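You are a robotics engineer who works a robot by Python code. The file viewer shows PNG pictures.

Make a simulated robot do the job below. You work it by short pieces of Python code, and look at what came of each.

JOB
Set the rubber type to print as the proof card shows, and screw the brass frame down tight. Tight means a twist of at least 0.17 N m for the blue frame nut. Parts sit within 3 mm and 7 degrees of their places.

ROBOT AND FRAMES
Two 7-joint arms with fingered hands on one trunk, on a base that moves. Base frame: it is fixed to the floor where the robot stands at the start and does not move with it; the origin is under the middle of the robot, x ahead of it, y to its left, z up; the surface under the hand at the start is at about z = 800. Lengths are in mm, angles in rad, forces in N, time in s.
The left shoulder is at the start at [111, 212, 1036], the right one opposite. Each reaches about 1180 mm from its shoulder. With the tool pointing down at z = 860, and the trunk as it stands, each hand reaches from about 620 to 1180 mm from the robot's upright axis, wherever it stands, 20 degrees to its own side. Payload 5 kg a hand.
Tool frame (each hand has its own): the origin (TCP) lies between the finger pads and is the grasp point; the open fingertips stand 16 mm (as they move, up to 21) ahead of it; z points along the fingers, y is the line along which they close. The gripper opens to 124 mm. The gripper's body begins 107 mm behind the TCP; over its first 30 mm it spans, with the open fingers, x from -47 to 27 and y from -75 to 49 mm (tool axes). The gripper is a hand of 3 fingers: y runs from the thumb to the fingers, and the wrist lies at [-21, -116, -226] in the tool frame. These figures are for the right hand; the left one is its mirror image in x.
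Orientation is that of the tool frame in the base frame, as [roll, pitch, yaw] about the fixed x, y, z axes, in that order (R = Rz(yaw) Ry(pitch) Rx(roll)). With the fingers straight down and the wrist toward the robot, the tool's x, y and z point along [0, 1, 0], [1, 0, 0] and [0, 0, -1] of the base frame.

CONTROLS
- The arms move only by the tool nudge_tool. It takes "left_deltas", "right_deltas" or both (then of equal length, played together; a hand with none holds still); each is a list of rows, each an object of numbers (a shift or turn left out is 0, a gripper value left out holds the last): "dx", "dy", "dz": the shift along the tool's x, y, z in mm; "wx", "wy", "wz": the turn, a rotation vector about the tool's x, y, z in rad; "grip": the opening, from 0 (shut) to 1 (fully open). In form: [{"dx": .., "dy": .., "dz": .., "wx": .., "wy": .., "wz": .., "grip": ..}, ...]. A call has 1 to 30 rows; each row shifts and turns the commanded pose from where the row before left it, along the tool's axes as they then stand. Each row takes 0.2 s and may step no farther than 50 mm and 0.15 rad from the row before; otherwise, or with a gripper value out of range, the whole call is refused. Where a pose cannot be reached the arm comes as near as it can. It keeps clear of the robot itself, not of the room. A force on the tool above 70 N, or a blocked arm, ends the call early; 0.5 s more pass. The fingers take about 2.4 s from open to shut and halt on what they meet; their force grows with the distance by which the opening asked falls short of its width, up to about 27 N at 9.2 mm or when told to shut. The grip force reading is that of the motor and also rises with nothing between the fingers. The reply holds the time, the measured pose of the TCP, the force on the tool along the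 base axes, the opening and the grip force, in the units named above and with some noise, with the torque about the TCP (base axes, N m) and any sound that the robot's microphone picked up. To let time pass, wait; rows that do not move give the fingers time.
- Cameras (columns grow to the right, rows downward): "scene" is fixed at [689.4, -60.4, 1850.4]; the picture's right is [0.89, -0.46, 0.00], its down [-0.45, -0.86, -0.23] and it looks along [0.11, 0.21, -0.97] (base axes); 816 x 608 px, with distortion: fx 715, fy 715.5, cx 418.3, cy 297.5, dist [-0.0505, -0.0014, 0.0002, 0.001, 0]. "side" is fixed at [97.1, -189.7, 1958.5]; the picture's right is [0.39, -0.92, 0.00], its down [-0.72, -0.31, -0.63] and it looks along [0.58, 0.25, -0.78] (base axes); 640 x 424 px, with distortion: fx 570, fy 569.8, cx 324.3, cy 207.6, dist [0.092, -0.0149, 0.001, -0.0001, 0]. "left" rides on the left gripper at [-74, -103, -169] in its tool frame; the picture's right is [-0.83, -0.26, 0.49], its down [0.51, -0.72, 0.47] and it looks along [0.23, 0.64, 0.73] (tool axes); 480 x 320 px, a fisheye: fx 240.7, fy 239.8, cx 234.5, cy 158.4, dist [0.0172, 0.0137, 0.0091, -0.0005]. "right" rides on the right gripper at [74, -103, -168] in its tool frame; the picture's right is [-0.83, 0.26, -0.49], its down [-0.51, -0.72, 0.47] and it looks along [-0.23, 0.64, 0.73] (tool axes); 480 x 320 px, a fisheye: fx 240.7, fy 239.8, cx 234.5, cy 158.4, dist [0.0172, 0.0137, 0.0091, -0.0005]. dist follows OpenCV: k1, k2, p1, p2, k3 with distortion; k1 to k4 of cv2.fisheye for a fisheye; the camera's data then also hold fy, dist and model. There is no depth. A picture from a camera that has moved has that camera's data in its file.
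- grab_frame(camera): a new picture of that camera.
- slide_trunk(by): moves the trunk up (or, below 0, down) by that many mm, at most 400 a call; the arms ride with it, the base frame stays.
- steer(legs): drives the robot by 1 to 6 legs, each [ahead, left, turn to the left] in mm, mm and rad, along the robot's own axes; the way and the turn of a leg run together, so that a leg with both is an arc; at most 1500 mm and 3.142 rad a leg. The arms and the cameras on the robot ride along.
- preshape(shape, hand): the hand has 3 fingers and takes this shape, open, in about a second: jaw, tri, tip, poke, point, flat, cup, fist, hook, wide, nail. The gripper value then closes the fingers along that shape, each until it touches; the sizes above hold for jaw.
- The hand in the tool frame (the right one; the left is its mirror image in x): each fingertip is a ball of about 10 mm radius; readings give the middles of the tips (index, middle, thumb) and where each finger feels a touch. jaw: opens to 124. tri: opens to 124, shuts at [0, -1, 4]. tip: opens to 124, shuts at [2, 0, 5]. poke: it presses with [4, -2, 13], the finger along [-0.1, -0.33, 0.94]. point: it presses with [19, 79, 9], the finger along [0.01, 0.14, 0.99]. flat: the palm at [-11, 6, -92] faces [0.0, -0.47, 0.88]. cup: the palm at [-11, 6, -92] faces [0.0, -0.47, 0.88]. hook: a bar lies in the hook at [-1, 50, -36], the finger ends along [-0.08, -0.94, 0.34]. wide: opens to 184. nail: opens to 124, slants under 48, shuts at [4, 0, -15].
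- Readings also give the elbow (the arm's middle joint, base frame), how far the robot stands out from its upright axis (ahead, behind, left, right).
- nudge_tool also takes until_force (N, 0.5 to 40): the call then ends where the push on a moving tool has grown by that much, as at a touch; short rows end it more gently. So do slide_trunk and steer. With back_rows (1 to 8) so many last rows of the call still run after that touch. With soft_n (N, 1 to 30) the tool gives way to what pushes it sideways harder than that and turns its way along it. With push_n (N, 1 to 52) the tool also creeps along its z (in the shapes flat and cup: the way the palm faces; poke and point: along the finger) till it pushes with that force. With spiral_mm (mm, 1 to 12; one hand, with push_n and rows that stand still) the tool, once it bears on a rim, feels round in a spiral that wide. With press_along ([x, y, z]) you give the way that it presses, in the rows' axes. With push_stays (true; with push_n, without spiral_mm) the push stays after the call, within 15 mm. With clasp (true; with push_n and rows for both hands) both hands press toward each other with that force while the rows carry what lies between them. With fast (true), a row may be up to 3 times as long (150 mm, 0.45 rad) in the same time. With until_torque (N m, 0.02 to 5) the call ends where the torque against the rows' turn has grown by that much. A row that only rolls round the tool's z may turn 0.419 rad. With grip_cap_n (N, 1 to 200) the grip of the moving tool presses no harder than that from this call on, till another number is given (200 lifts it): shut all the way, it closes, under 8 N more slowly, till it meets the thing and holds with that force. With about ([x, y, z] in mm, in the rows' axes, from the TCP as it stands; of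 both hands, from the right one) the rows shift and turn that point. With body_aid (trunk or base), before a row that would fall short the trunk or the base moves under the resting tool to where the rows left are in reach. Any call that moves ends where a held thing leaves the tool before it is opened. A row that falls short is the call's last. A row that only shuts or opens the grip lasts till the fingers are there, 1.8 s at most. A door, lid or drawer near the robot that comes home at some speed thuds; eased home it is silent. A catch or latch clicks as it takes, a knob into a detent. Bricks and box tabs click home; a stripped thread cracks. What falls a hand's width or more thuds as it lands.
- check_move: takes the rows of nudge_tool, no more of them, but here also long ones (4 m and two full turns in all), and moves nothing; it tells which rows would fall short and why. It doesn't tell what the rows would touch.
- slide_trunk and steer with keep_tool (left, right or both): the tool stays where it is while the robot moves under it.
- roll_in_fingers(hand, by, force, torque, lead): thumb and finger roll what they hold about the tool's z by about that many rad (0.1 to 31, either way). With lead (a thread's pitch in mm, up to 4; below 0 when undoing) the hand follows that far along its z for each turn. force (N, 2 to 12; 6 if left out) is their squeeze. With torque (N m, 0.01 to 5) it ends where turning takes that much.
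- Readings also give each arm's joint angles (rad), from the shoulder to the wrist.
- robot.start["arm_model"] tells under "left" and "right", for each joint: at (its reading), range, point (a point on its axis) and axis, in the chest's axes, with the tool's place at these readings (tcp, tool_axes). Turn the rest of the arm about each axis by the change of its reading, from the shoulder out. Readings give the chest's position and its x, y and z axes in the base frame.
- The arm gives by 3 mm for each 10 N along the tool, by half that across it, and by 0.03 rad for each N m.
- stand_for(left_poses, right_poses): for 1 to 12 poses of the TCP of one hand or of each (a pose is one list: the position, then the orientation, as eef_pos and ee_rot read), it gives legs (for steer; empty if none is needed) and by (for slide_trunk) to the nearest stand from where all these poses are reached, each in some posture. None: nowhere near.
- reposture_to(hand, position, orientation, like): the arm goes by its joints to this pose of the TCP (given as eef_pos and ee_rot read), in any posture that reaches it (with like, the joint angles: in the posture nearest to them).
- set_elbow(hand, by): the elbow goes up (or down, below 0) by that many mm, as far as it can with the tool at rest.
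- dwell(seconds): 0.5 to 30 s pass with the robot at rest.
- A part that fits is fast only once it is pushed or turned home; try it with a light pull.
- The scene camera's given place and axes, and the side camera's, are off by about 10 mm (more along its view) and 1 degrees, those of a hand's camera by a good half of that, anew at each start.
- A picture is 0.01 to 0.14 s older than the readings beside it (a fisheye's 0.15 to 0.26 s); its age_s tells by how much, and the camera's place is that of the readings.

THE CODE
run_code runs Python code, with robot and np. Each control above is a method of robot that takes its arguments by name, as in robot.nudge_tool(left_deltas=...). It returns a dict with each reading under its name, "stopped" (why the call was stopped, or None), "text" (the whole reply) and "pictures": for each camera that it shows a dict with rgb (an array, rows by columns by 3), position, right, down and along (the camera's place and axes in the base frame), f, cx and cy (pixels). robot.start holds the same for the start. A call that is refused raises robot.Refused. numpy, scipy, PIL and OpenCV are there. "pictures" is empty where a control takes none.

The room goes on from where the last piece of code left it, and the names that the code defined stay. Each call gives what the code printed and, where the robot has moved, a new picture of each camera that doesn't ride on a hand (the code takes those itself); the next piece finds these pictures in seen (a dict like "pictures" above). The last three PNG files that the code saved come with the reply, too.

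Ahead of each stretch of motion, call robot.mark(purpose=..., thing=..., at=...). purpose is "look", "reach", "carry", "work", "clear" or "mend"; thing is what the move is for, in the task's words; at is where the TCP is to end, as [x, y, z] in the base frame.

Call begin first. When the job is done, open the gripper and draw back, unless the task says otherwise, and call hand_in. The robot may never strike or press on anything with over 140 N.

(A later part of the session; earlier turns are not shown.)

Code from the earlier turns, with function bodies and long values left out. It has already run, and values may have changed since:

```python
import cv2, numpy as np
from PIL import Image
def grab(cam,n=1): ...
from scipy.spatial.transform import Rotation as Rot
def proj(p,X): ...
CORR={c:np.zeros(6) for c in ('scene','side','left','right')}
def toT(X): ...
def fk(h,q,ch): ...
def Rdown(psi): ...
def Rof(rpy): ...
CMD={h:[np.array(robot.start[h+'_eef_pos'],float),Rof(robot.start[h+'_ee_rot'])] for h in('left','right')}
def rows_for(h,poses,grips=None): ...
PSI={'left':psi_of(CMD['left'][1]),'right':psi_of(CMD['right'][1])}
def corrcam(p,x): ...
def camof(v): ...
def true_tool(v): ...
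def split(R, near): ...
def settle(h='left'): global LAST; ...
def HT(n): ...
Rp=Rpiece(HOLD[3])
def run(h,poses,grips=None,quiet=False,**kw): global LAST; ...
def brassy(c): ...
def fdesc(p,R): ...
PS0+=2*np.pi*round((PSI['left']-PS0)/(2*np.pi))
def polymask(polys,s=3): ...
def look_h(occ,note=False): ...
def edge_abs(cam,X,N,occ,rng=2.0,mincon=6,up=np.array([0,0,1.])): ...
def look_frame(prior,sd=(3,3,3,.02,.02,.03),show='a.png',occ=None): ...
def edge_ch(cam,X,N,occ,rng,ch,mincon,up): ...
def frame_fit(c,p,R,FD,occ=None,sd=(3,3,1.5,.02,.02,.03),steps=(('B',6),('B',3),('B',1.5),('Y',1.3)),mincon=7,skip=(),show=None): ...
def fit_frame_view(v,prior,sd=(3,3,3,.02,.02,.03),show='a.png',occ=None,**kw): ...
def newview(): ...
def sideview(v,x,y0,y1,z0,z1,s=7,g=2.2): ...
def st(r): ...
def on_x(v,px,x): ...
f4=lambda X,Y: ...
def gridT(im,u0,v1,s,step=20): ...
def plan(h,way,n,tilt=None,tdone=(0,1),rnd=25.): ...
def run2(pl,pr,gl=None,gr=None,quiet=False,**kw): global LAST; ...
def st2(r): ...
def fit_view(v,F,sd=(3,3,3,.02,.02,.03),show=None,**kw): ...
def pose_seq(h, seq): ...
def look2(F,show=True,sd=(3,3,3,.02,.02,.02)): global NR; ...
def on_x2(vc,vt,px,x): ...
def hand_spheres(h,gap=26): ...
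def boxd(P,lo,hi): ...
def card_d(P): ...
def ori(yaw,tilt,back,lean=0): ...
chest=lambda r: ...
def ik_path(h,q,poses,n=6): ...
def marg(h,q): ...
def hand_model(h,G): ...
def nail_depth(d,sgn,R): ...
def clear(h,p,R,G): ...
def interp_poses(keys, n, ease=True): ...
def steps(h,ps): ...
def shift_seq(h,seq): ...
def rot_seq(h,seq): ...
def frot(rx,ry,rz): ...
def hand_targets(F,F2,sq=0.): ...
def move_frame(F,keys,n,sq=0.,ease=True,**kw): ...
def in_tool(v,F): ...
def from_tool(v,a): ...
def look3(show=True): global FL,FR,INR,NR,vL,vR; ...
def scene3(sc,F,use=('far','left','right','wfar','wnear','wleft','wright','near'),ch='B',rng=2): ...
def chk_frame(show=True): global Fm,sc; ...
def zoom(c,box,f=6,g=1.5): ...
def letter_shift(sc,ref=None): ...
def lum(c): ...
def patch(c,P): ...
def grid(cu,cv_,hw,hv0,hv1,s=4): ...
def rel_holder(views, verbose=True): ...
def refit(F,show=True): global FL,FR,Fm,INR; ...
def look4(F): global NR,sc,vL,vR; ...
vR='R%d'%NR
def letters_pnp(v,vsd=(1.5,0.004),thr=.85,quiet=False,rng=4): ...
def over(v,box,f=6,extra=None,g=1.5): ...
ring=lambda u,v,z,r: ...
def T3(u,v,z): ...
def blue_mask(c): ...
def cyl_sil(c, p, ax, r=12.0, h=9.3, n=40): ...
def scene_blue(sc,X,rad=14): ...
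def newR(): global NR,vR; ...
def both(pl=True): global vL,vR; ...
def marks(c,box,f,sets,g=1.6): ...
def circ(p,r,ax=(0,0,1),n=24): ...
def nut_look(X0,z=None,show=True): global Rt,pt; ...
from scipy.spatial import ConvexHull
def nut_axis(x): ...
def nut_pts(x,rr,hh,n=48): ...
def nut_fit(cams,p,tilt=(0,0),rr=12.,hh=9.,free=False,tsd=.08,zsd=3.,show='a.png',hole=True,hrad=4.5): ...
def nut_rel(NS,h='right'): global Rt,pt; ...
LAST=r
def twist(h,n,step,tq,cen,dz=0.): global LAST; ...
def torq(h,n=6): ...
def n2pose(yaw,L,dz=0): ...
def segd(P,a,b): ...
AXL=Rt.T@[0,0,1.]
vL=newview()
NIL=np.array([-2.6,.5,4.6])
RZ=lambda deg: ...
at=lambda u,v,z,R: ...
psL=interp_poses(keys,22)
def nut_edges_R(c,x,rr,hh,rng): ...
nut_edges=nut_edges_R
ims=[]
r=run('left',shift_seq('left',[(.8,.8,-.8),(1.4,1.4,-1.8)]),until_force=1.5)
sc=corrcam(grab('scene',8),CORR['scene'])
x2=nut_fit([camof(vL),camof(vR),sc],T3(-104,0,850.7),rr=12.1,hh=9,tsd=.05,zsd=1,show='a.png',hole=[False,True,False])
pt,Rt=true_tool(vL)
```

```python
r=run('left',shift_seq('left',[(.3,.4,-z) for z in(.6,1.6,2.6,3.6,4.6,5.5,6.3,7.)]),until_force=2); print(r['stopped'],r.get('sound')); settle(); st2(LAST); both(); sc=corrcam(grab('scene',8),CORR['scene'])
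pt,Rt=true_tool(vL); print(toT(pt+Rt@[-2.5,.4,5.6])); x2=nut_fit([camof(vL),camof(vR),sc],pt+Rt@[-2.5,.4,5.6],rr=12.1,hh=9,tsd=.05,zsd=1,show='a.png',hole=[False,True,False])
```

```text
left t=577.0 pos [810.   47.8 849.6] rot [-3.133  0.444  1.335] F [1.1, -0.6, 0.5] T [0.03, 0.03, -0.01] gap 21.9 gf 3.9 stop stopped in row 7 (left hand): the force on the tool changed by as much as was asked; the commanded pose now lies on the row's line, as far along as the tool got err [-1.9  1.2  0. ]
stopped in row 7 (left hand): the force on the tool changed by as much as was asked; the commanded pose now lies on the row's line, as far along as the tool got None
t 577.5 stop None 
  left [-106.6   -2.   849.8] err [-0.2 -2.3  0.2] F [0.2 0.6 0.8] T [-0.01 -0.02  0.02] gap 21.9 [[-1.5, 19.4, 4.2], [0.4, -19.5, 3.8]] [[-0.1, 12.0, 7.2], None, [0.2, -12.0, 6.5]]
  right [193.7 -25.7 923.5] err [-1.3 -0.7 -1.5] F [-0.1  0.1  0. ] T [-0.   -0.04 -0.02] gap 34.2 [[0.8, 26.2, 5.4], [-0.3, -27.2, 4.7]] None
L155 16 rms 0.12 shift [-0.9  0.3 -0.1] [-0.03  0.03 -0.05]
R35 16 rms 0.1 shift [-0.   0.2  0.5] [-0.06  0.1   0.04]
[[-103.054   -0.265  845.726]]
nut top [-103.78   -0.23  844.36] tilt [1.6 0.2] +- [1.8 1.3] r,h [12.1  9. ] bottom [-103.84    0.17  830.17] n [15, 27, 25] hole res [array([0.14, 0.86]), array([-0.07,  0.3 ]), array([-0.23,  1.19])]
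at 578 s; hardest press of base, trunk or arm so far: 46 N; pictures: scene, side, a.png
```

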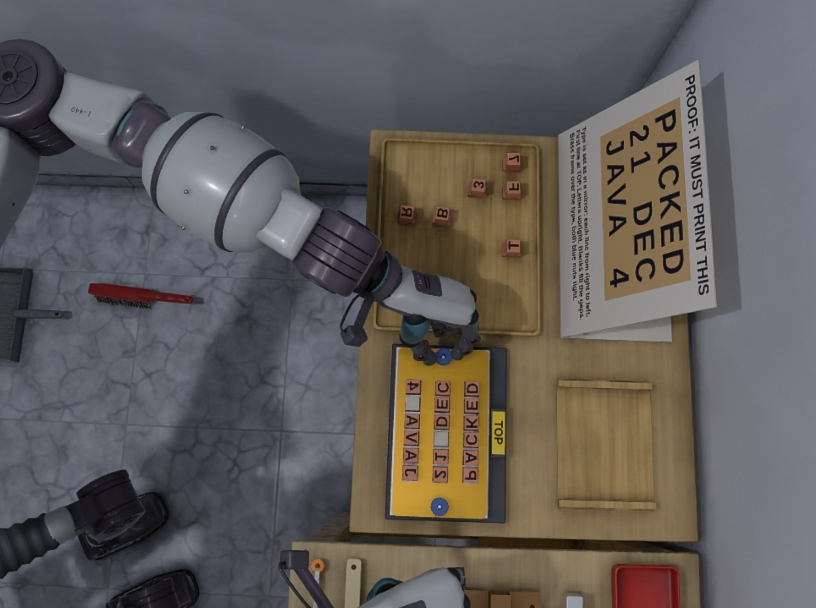

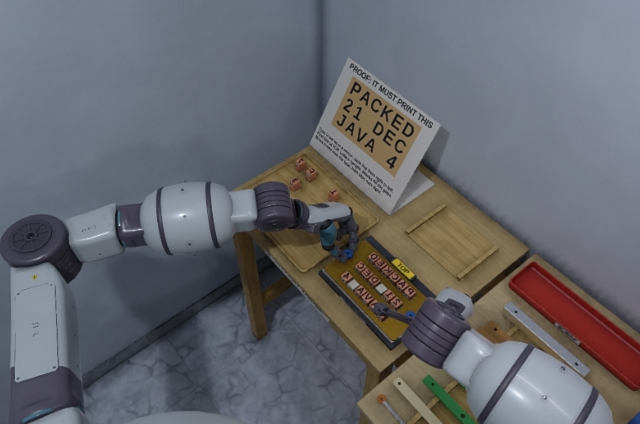

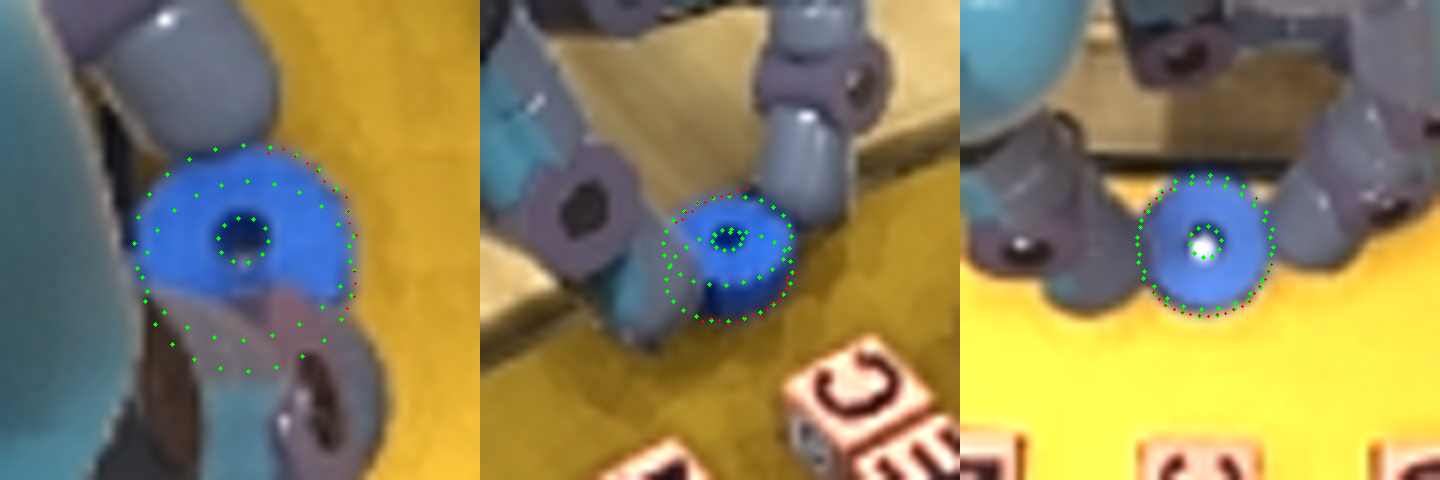

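```python
CMD['left']=[np.array(LAST['left_eef_pos'],float),Rof(LAST['left_ee_rot'])]; p,Q=CMD['left']; off=pt-p
psiL=PS0+np.radians(28); Qv=Rdown(psiL); PCL=np.array([-1.3,-.1,4.5])
c0=p+Q@PCL; c1=T3(-104,-.1,846-4.5)-off
dR=Rot.from_matrix(Qv@Q.T).as_rotvec(); psU=[(p,Q)]
for s,sz in((.12,0),(.32,.05),(.55,.25),(.76,.55),(.92,.85),(1,1)):
    R=Rot.from_rotvec(dR*s).as_matrix()@Q; c=c0+(c1-c0)*[s,s,sz]; psU.append((c-R@PCL,R))
print(steps('left',psU),toT(c0),toT(c1))
ch=chest(LAST); qs,wst=ik_path('left',np.array(LAST['left_joint angles']),psU); q=qs[-1]; print(wst,marg('left',q).round(2))
tw=[(psU[-1][0],RZ(-a)@Qv) for a in range(15,121,15)]; qs2,wst=ik_path('left',q,tw)
for a,q2 in zip(range(15,121,15),qs2): print(a,marg('left',q2).min().round(2),int(marg('left',q2).argmin()),fk('left',q2,ch)[2][3].round(0))
print(robot.check_move(left_deltas=rows_for('left',psU+tw[:6]))['text'][:300])
```

```text
(np.float64(1.4), np.float64(0.116)) [[-103.525   -1.367  846.296]] [[-103.081   -0.351  841.585]]
0 [0.55 1.04 0.87 0.63 1.8  0.69 1.67]
15 0.56 0 [ 499.  488. 1090.]
30 0.58 0 [ 491.  500. 1084.]
45 0.6 0 [ 489.  505. 1074.]
60 0.65 0 [ 493.  501. 1060.]
75 0.7 0 [ 502.  490. 1045.]
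90 0.73 0 [ 515.  470. 1032.]
105 0.67 5 [ 531.  445. 1025.]
120 0.49 5 [ 546.  415. 1023.]
every row is in reach
left fingertips at the last pose, as now bent (base frame): [[809.0, 25.0, 842.0], [823.0, 49.0, 913.0], [811.0, 65.0, 844.0]]
at 578 s; hardest press of base, trunk or arm so far: 46 N; pictures: scene, side
```

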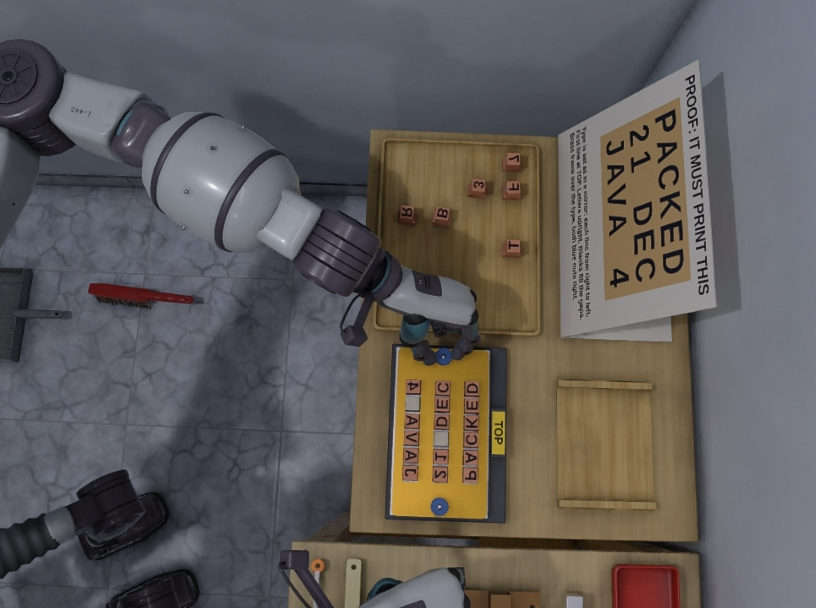

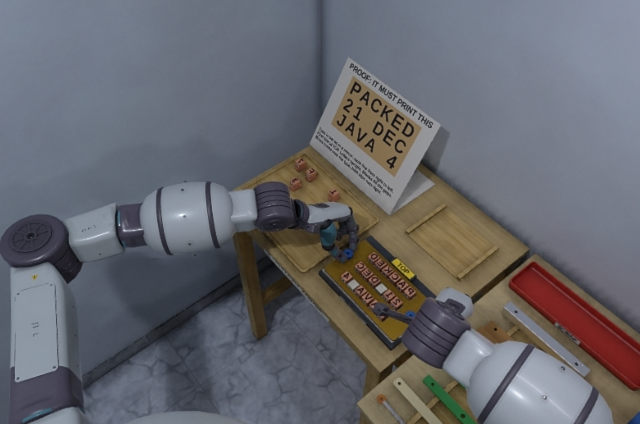

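```python
robot.mark(purpose='reach',thing='blue frame nut',at=[float(x) for x in psU[-1][0]])
r=run('left',psU,[0.24]*len(psU)); PSI['left']=psiL; print(r['stopped'],'leant' in r['text'],r['left_elbow']); settle(); st2(LAST); both()
x2=nut_fit([camof(vL),camof(vR)],T3(-104,0,844.4),rr=12.1,hh=9,tsd=.05,zsd=1,show='a.png',hole=[False,True]); pt,Rt=true_tool(vL); print(toT(pt),'stud axis in tool',Rt.T@(T3(-104,-.1,844.4)-pt),np.degrees(Rot.from_matrix(Qv.T@Rt).as_rotvec()).round(2))
```

```text
left t=580.2 pos [810.7  45.7 845.6] rot [ 3.136 -0.001  1.57 ] F [1.0, 0.4, 0.2] T [0.01, 0.0, 0.0] gap 29.1 gf 0.1 stop None err [ 0.8  0.5 -0.5]
None False [513.0, 469.7, 1094.1]
t 580.7 stop None 
  left [-105.1   -0.4  845.5] err [-0.8  0.4 -0.6] F [ 0.2 -0.2 -0.2] T [ 0.   -0.02  0.03] gap 29.1 [[-1.4, 24.9, 4.9], [-0.5, -24.5, 3.3]] None
  right [193.7 -25.7 923.4] err [-1.3 -0.7 -1.6] F [-0.1  0.3 -0. ] T [0.02 0.01 0.02] gap 34.2 [[0.8, 26.2, 5.4], [-0.3, -27.2, 4.7]] None
L156 16 rms 0.18 shift [ 0.2 -0.6  1.5] [-0.03 -0.04  0.02]
R36 16 rms 0.1 shift [-0.1  0.1  0.7] [-0.06  0.09  0.05]
nut top [-104.06    0.34  844.19] tilt [1.9 0.7] +- [2.  1.5] r,h [12.1  9. ] bottom [-104.23    0.8   830.  ] n [31, 25] hole res [array([ 0.16, -0.1 ]), array([0.06, 0.14])]
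[[-104.951   -1.013  847.027]] stud axis in tool [-1.268  0.356  2.628] [-0.28  0.03  0.41]
at 581 s; hardest press of base, trunk or arm so far: 46 N; pictures: scene, side, a.png
```

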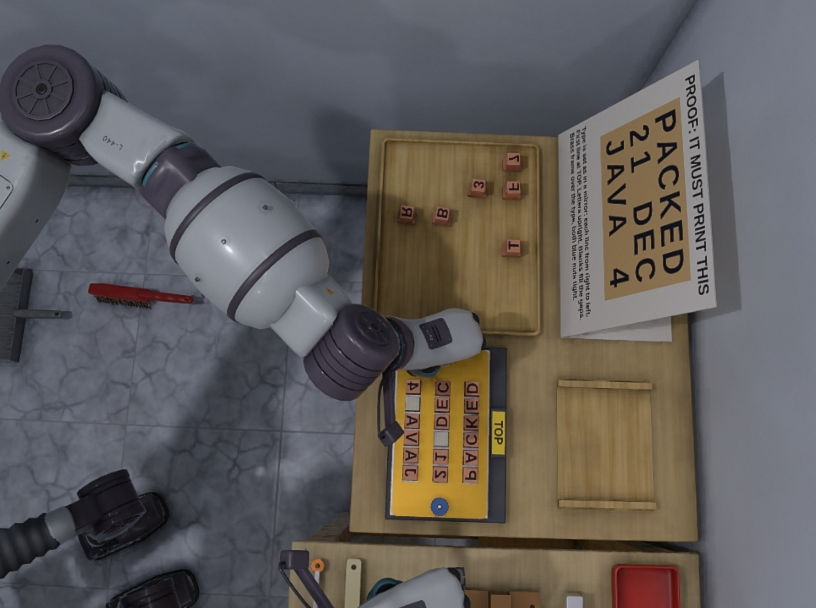

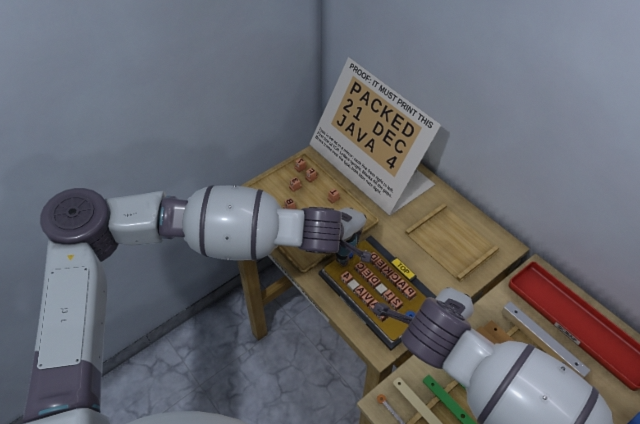

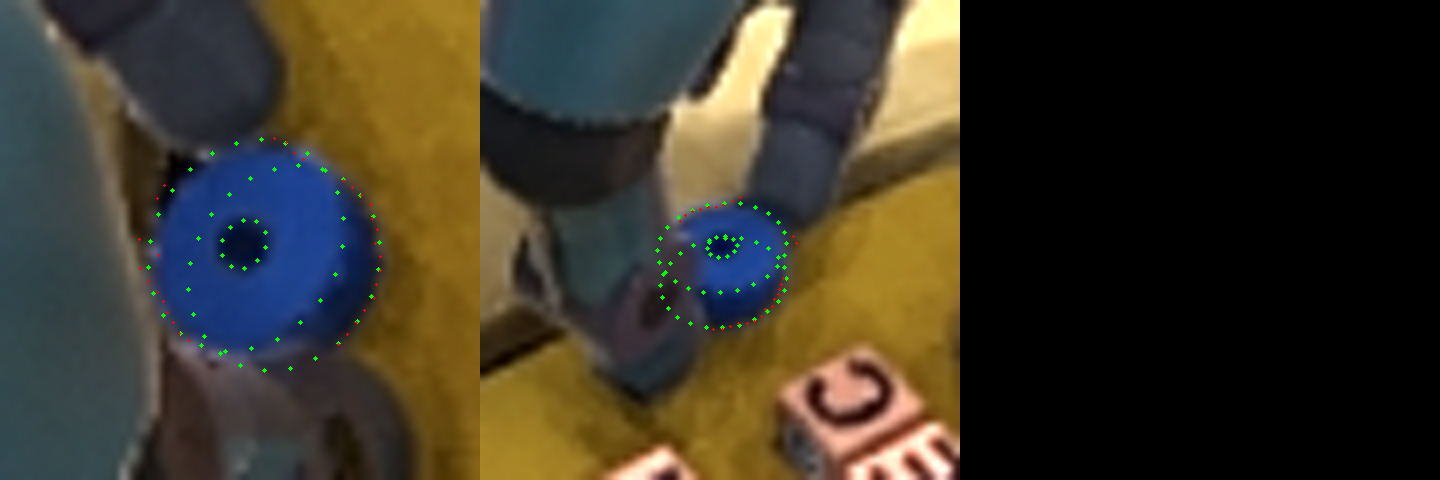

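```python
robot.mark(purpose='work',thing='blue frame nut',at=[float(x) for x in CMD['left'][0]-[0,0,2]])
r=robot.roll_in_fingers(hand='left',by=20,force=8,torque=0.08,lead=0.8); LAST=r
print({k:v for k,v in r.items() if k not in('text','pictures') and not k.startswith('right')}); print(r['text'][-250:])
CMD['left']=[np.array(r['left_eef_pos'],float),Rof(r['left_ee_rot'])]
settle(); st2(LAST); both()
x2=nut_fit([camof(vL),camof(vR)],T3(-104,0,840.6),rr=12.1,hh=9,tsd=.02,zsd=1,show='a.png',hole=[False,True]); pt,Rt=true_tool(vL); print(toT(pt),'stud axis in tool',Rt.T@(T3(-104,-.1,840.2)-pt))
```

```text
{'stopped': None, 't': 642.8, 'left_eef_pos': [810.0, 45.3, 844.4], 'left_ee_rot': [3.136, 0.0, 1.573], 'left_contact_force': [0.4, -0.2, -0.5], 'left_mean force': [0.63, -0.03, 0.07], 'left_torque': [-0.02, -0.01, -0.01], 'left_finger_gap': 30.0, 'left_finger_force': 0.0, 'left_shape': 'tip', 'left_fingertips': [[-5.4, 22.7, 5.1], [12.4, -3.2, -61.9], [3.3, -26.0, 3.0]], 'left_joint angles': [2.417, 0.642, -1.696, 1.883, 1.058, -1.314, 1.335], 'left_elbow': [512.3, 470.8, 1095.1], 'trunk travel left (down, up)': [-223.0, 340.0], 'robot x, y, heading': [-0.4, 0.5, 0.002], 'stands out': [867.0, 303.0, 549.0, 687.0], 'chest position': [96.8, -0.2, 1043.1], 'chest axes': [[0.778, 0.0, -0.6283], [0.0, 1.0, 0.0], [0.6283, 0.0, 0.778]], 'hardest press of base, trunk or arm so far': '46 N', 'stops so far': 1, 'fingers rolled': 19.879, 'strokes': 30}
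ands out: [867.0, 303.0, 549.0, 687.0]
chest position: [96.8, -0.2, 1043.1]
chest axes: [[0.778, 0.0, -0.6283], [0.0, 1.0, 0.0], [0.6283, 0.0, 0.778]]
hardest press of base, trunk or arm so far: 46 N
stops so far: 1
fingers rolled: 19.879
strokes: 30
t 643.3 stop None 
  left [-104.4   -0.8  844.5] err [0.  0.  0.1] F [-0.5 -0.2  0. ] T [ 0.01 -0.02 -0.02] gap 30.8 [[-1.1, 24.8, 4.9], [-0.3, -26.0, 4.0]] None
  right [193.7 -25.7 923.5] err [-1.3 -0.7 -1.5] F [ 0.   0.1 -0.3] T [ 0.   -0.02 -0.01] gap 34.2 [[0.8, 26.2, 5.4], [-0.3, -27.2, 4.7]] None
L157 16 rms 0.18 shift [ 0.1 -0.5  0.7] [-0.03  0.04  0.02]
R37 16 rms 0.11 shift [-0.1  0.3  0.5] [-0.08  0.1   0.04]
nut top [-103.74    0.14  840.5 ] tilt [0.1 1.2] +- [1.  1.3] r,h [12.1  9. ] bottom [-104.04    0.16  826.3 ] n [27, 25] hole res [array([0.39, 0.4 ]), array([0.12, 0.08])]
[[-104.262   -1.306  845.248]] stud axis in tool [-0.799  0.917  5.052]
at 643 s; hardest press of base, trunk or arm so far: 46 N; pictures: scene, side, a.png
```

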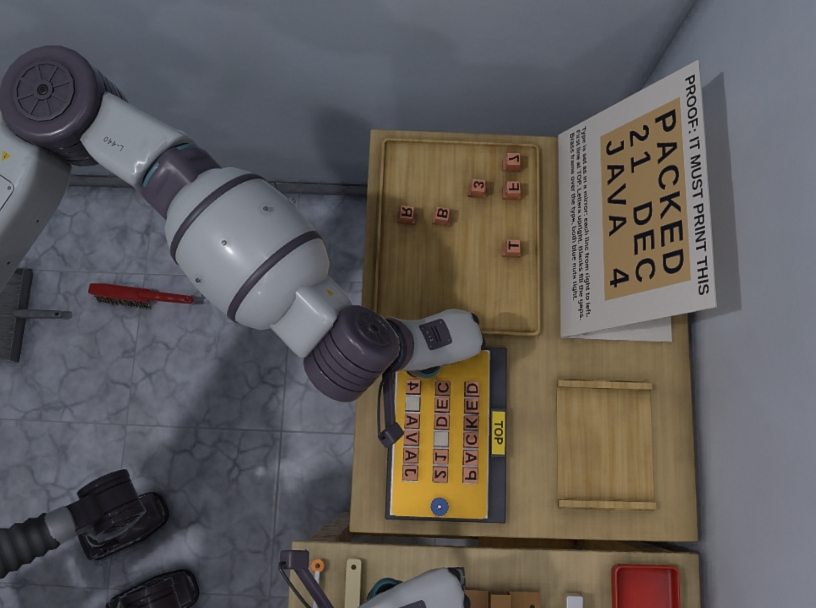

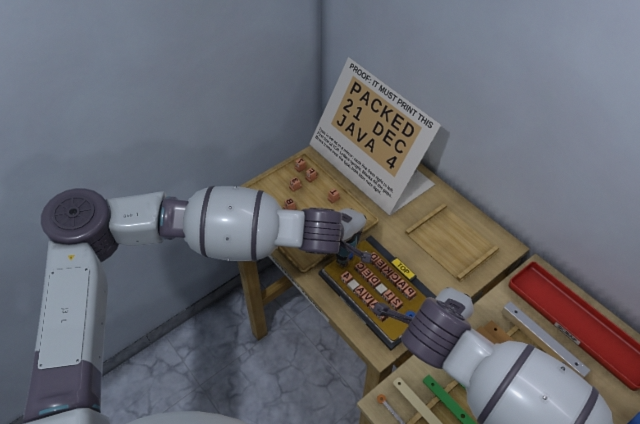

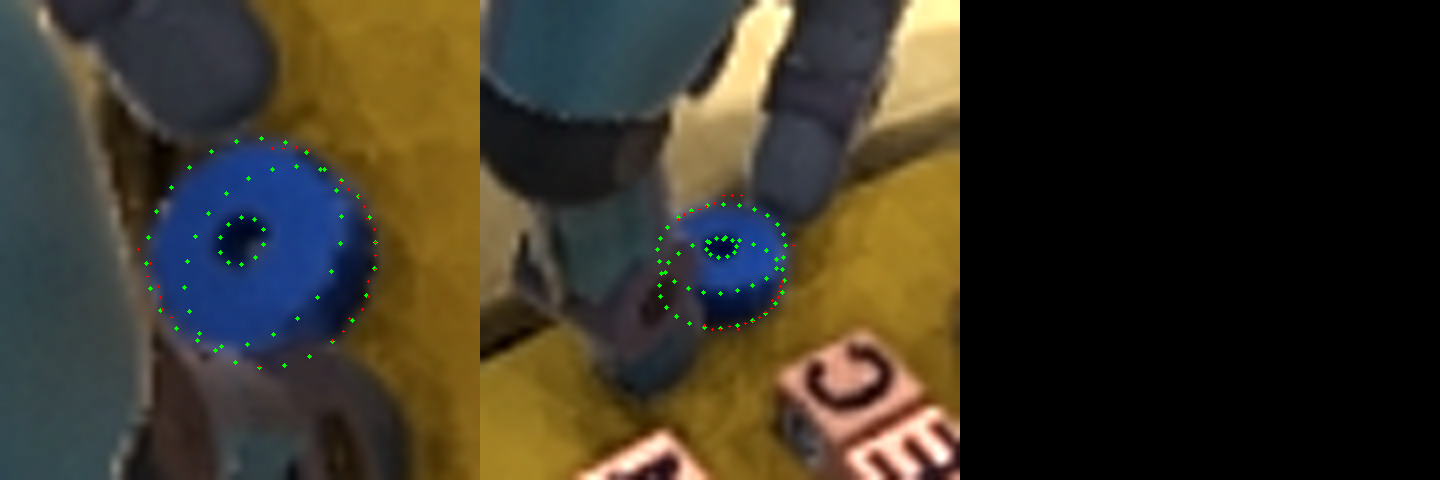

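```python
p,Q=CMD['left']; r=run('left',[(p+Q@[.4,.7,1.2],Q)],until_force=2.5); print(r['stopped'])
r=robot.roll_in_fingers(hand='left',by=7,force=8,torque=0.08,lead=0.3); LAST=r
print({k:v for k,v in r.items() if k not in('text','pictures') and not k.startswith('right')})
CMD['left']=[np.array(r['left_eef_pos'],float),Rof(r['left_ee_rot'])]
settle(); st2(LAST); both()
x2=nut_fit([camof(vL),camof(vR)],T3(-104,0,840.3),rr=12.1,hh=9,tsd=.02,zsd=1,show='a.png',hole=[False,True]); pt,Rt=true_tool(vL); print(toT(pt),'stud axis in tool',Rt.T@(T3(-104,-.1,840.2)-pt))
```

```text
left t=643.6 pos [810.   45.3 844.5] rot [3.136 0.    1.573] F [0.2, 0.0, -0.1] T [0.01, 0.03, 0.01] gap 30.8 gf 0.1 stop None err [-0.7 -0.4  1.3]
None
{'stopped': 'the twist at the wrist rose to the torque asked for', 't': 649.3, 'left_eef_pos': [810.9, 45.9, 842.8], 'left_ee_rot': [3.136, 0.0, 1.573], 'left_contact_force': [0.2, 0.6, 0.3], 'left_mean force': [-0.03, 0.1, -0.04], 'left_torque': [0.0, 0.03, -0.01], 'left_finger_gap': 24.9, 'left_finger_force': 0.1, 'left_shape': 'tip', 'left_fingertips': [[-11.4, 22.0, 5.5], [11.8, -2.9, -60.2], [8.8, -22.9, 2.7]], 'left_joint angles': [2.416, 0.642, -1.696, 1.881, 1.058, -1.314, 1.335], 'left_elbow': [513.0, 469.5, 1094.4], 'trunk travel left (down, up)': [-223.0, 340.0], 'robot x, y, heading': [-0.4, 0.5, 0.002], 'stands out': [868.0, 303.0, 548.0, 687.0], 'chest position': [96.8, -0.2, 1043.0], 'chest axes': [[0.778, 0.0, -0.6283], [0.0, 1.0, 0.0], [0.6283, 0.0, 0.778]], 'hardest press of base, trunk or arm so far': '46 N', 'stops so far': 1, 'fingers rolled': 0.628, 'strokes': 1}
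t 649.8 stop None 
  left [-105.2   -0.3  842.9] err [0.1 0.  0.1] F [-0.2  0.  -0.4] T [ 0.    0.   -0.01] gap 30.0 [[-1.2, 23.9, 4.9], [-0.8, -25.1, 3.2]] None
  right [193.7 -25.7 923.5] err [-1.3 -0.7 -1.5] F [0.1 0.1 0.4] T [-0.01 -0.   -0.01] gap 34.2 [[0.8, 26.2, 5.4], [-0.3, -27.2, 4.7]] None
L158 16 rms 0.19 shift [ 0.6 -0.5  1.8] [-0.06 -0.01 -0.02]
R38 16 rms 0.1 shift [-0.   0.3  0.6] [-0.09  0.1   0.04]
nut top [-103.77    0.25  840.58] tilt [0.3 1.1] +- [1.1 1.3] r,h [12.1  9. ] bottom [-104.03    0.33  826.38] n [27, 23] hole res [array([0.65, 0.11]), array([ 0.21, -0.01])]
[[-104.609   -0.726  844.748]] stud axis in tool [-0.832  0.249  4.549]
at 650 s; hardest press of base, trunk or arm so far: 46 N; pictures: scene, side, a.png
```

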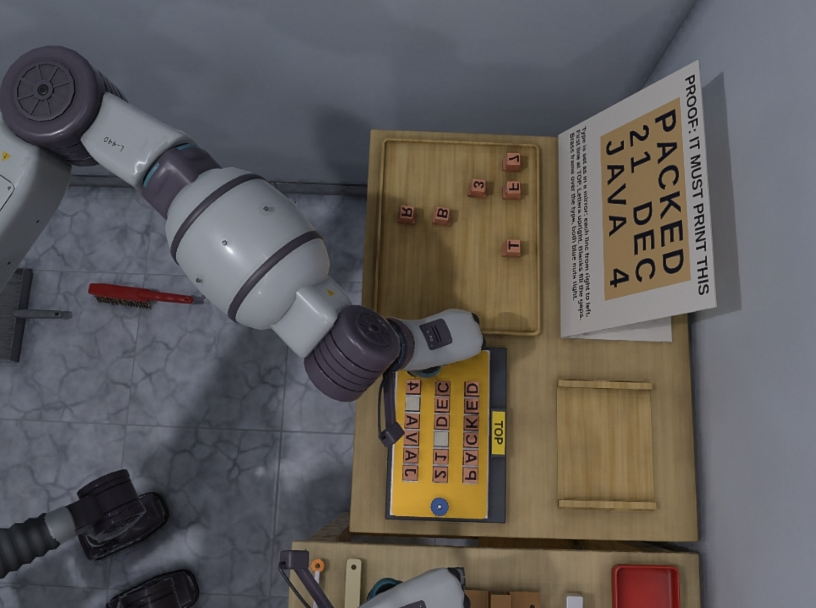

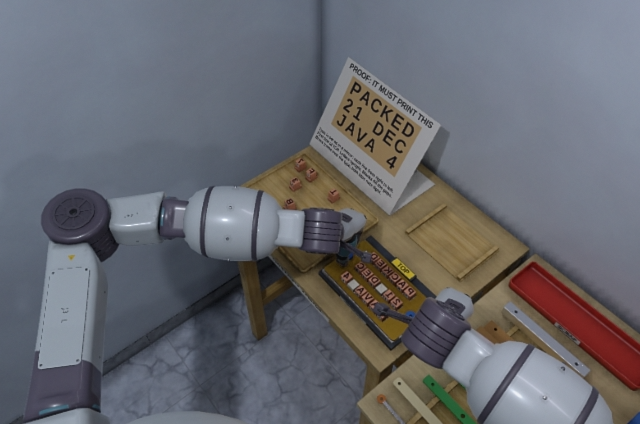

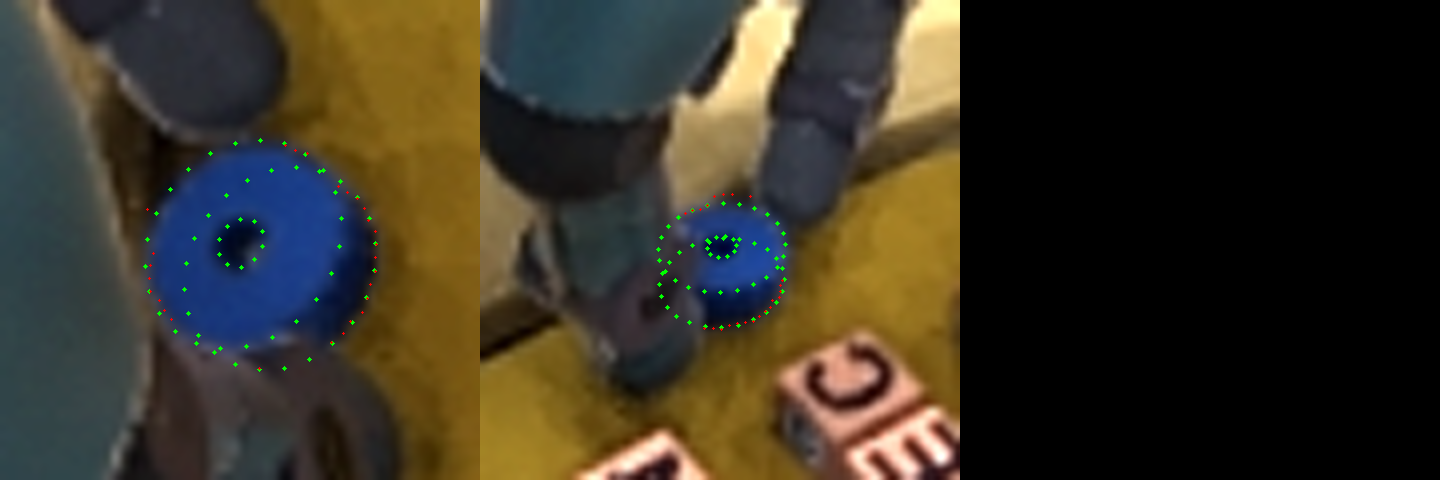

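```python
p,Q=CMD['left']; r=run('left',[(p+Q@[.3,.2,1.1],Q)]*3,[.2,0.,0.],grip_cap_n=20); print(r['stopped'],r['left_finger_force'])
settle(); st2(LAST); print(LAST['left_finger_force']); both(); pt,Rt=true_tool(vL); print(toT(pt),'stud axis in tool',Rt.T@(T3(-104,-.1,840.2)-pt))
```

```text
left t=651.3 pos [811.5  45.  843.7] rot [3.135 0.    1.573] F [2.1, 0.0, 1.1] T [-0.03, -0.09, -0.03] gap 19.6 gf 20.1 stop None err [ 0.4 -1.2  2. ]
None 20.1
t 651.8 stop None 
  left [-104.7    0.8  843.6] err [1.  1.1 1.9] F [-1.   1.2  1.4] T [ 0.03  0.01 -0.04] gap 18.5 [[-1.7, 17.3, 4.4], [0.2, -20.3, 3.3]] [[-0.7, 12.4, 5.8], None, [-1.2, -13.3, 3.4]]
  right [193.8 -25.5 923.3] err [-1.2 -0.5 -1.7] F [0.3 0.3 0. ] T [-0.01  0.02 -0.02] gap 34.2 [[0.8, 26.2, 5.4], [-0.3, -27.2, 4.7]] None
19.4
L159 16 rms 0.19 shift [-0.3 -1.5  0.4] [-0.03  0.04 -0.  ]
R39 16 rms 0.1 shift [-0.3  0.   0.7] [-0.09  0.09  0.05]
[[-104.927   -0.634  844.021]] stud axis in tool [-1.072  0.016  3.821]
at 652 s; hardest press of base, trunk or arm so far: 46 N; pictures: scene, side
```

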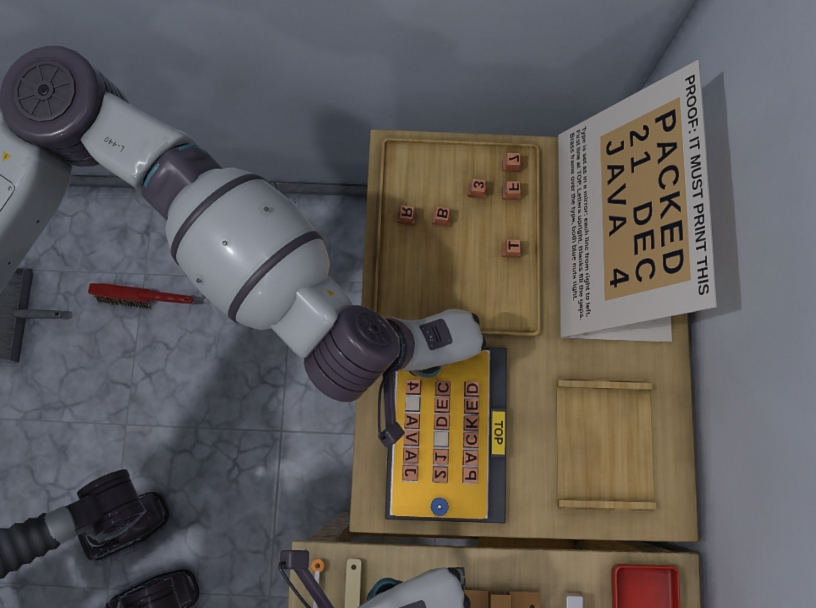

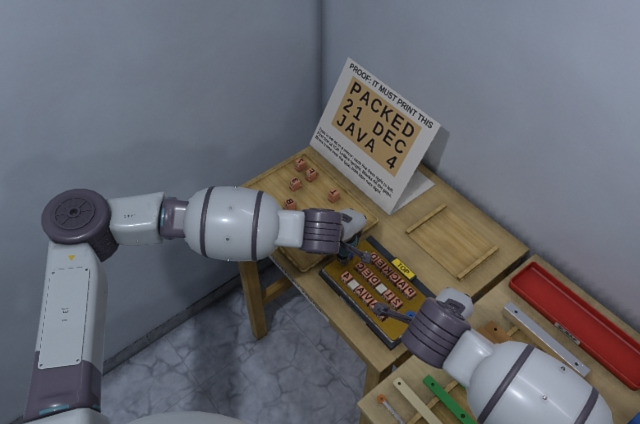

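```python
r=twist('left',20,.045,.26,[-1.1,-.2,0],dz=-.05)
settle(); st2(LAST)
```

```text
turned -0.896 None None T [0.03, 0.03, 0.18] F [-1.1, -3.6, 5.2] grip 20.1 [[-3.6, 15.0, 5.1], [11.6, -2.6, -70.7], [-5.6, -16.3, 3.2]] [[-2.8, 10.4, 4.5], None, [-2.6, -12.2, 4.6]] [492.3, 504.5, 1065.4]
t 656.8 stop None 
  left [-103.9   -0.   842.1] err [ 1.6 -0.7  1.4] F [4.5 0.6 5.8] T [-0.07 -0.02  0.15] gap 14.7 [[-3.6, 15.0, 5.1], [-6.0, -16.1, 2.3]] [[-3.1, 11.2, 4.7], None, [-3.1, -11.9, 3.8]]
  right [194.2 -26.1 923.8] err [-0.8 -1.1 -1.2] F [-0.   0.3  0.2] T [-0.01 -0.02  0.  ] gap 34.2 [[0.8, 26.2, 5.4], [-0.3, -27.2, 4.7]] None
at 657 s; hardest press of base, trunk or arm so far: 46 N; pictures: scene, side
```

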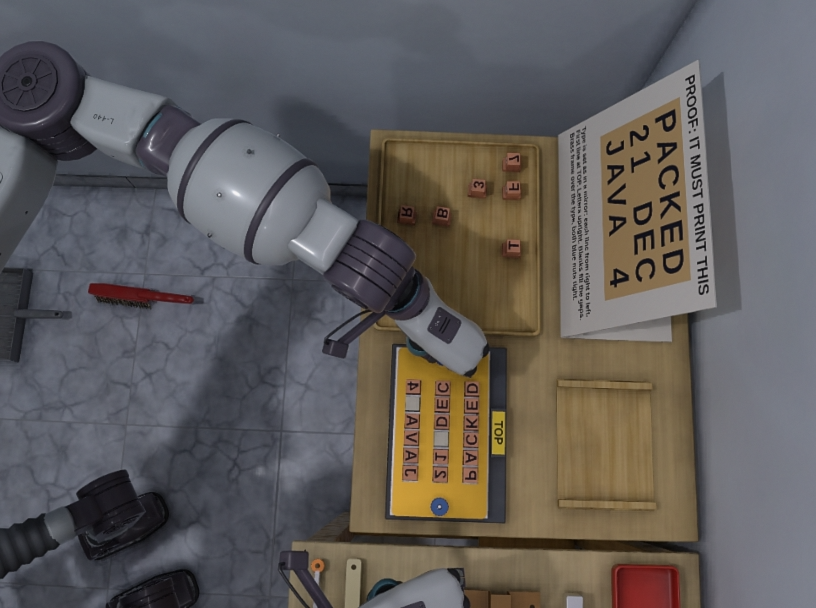

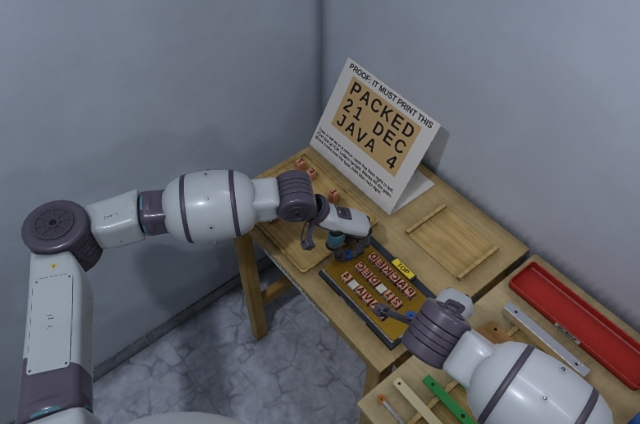

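```python
both(); pt,Rt=true_tool(vL); print(toT(pt),'stud axis in tool',Rt.T@(T3(-104,-.1,840.2)-pt),np.degrees(Rot.from_matrix(CMD['left'][1].T@Rt).as_rotvec()).round(2))
x2=nut_fit([camof(vL),camof(vR)],T3(-104,0,840.3),rr=12.1,hh=9,tsd=.02,zsd=1,show='a.png',hole=[False,False])
Image.fromarray(zoom(camof(vL),(150,110,330,280),6,2)).save('b.png')
```

```text
L160 16 rms 0.12 shift [-0.2 -0.   2.4] [-0.08 -0.   -0.07]
R40 16 rms 0.09 shift [-0.   0.2  0.5] [-0.1   0.1   0.04]
[[-104.116   -0.042  844.521]] stud axis in tool [-0.132 -0.038  4.321] [-0.1   0.03 -0.16]
nut top [-103.75   -0.1   840.39] tilt [0.1 0.2] +- [1.1 1. ] r,h [12.1  9. ] bottom [-103.81   -0.07  826.19] n [10, 22] hole res [array([1.85, 2.54]), array([0.38, 0.16])]
at 657 s; hardest press of base, trunk or arm so far: 46 N; pictures: a.png, b.png
```

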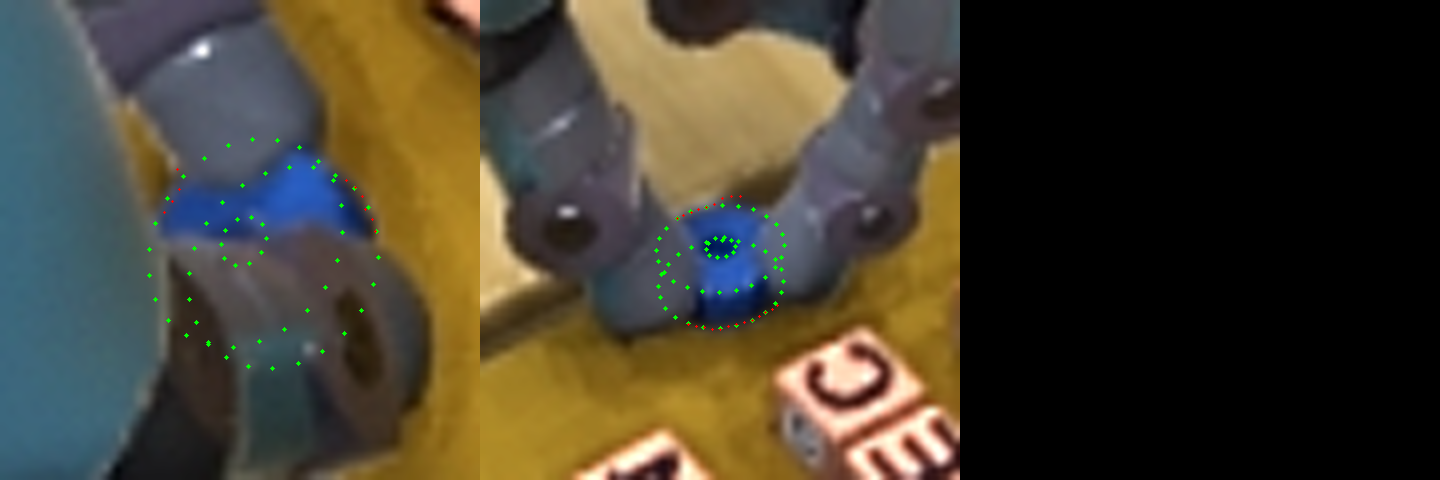

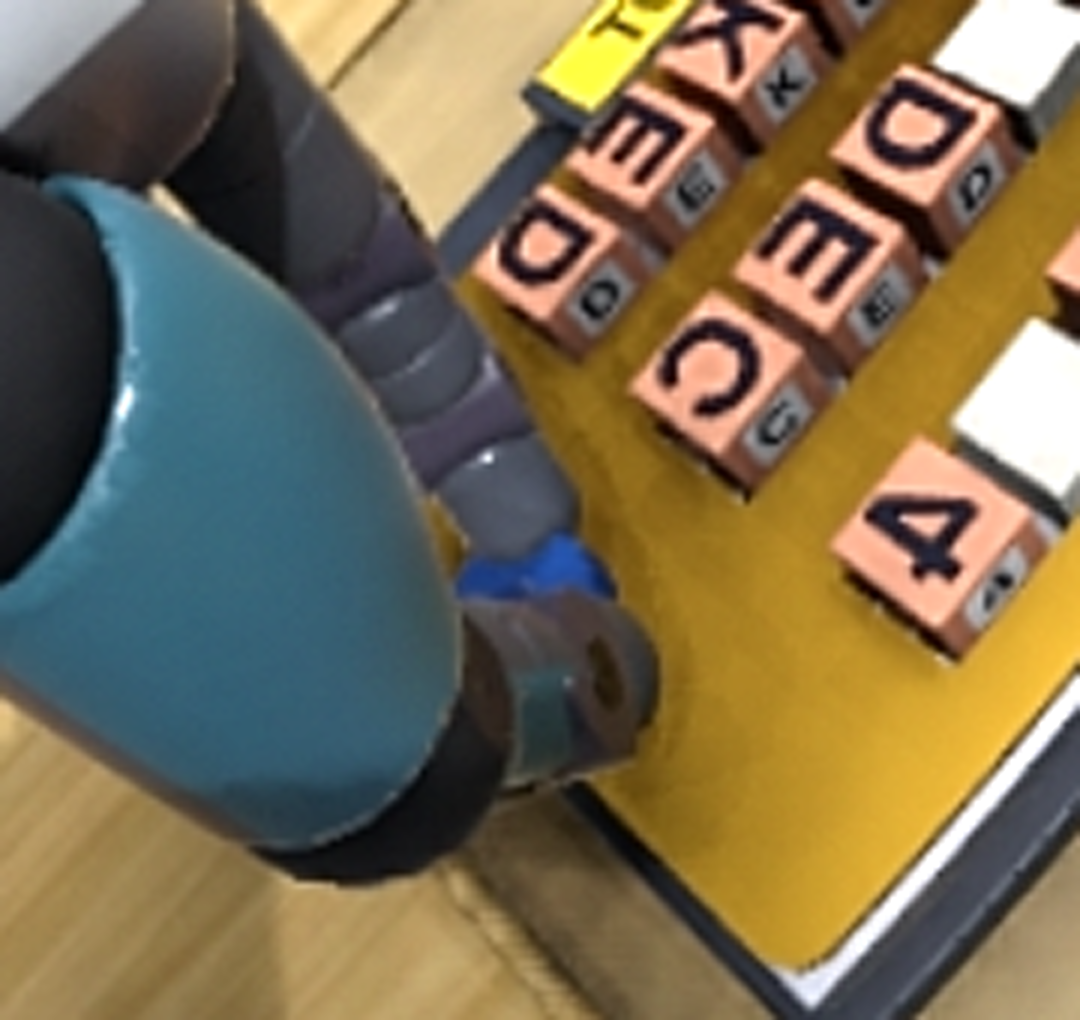

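```python
robot.mark(purpose='work',thing='blue frame nut',at=[float(x) for x in LAST['left_eef_pos']])
p,Q=CMD['left']; cen=np.array([-1.,-.2,0]); c=p+Q@cen; ps=[(p,Q)]
for a,dz in((5,.5),(13,.9),(21,1.),(29,1.),(35,.9)):
    dR=RZ(a); ps.append((c+dR@(p-c)+[0,0,dz],dR@Q))
r=run('left',ps,[.25]*len(ps)); PSI['left']=split(CMD['left'][1],PSI['left']+.6)[0]; print(r['stopped'],np.degrees(PSI['left']-PS0)); settle(); st2(LAST); both()
pt,Rt=true_tool(vL); print(toT(pt),'stud axis in tool',Rt.T@(T3(-104,-.1,840.2)-pt))
x2=nut_fit([camof(vL),camof(vR)],T3(-104,0,840.3),rr=12.1,hh=9,tsd=.02,zsd=1,show='a.png',hole=[False,True]); print(Rt.T@(x2[:3]-pt))
```

```text
left t=659.9 pos [810.8  45.5 842.2] rot [3.134 0.005 1.287] F [1.2, -0.2, 3.8] T [-0.03, -0.01, -0.01] gap 33.7 gf 0.0 stop None err [-0.7 -0.6  0.6]
None 11.227106117767603
t 660.4 stop None 
  left [-105.5    1.2  844. ] err [0.2 1.1 2.4] F [-0.4  0.7  4.5] T [ 0.04 -0.    0.02] gap 28.8 [[-2.0, 24.6, 5.2], [0.0, -26.2, 3.0]] [[-5.2, 28.6, 16.9], None, [-5.3, -30.1, 16.3]]
  right [193.7 -26.  923.7] err [-1.3 -1.  -1.3] F [ 0.4 -0.4  0.1] T [ 0.03 -0.04 -0.03] gap 34.2 [[0.8, 26.2, 5.4], [-0.3, -27.2, 4.7]] None
L161 16 rms 0.16 shift [-0.1 -1.2  0.1] [-0.04  0.02 -0.12]
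R41 16 rms 0.11 shift [0.  0.3 0.4] [-0.12  0.07  0.04]
[[-105.634   -0.042  844.055]] stud axis in tool [-1.577 -0.403  3.858]
nut top [-103.93    0.25  840.21] tilt [-0.2  0.5] +- [1.1 1. ] r,h [12.1  9. ] bottom [-104.05    0.2   826.02] n [32, 27] hole res [array([0.45, 0.03]), array([0.17, 0.1 ])]
[-1.712 -0.078  3.846]
at 660 s; hardest press of base, trunk or arm so far: 46 N; pictures: scene, side, a.png
```

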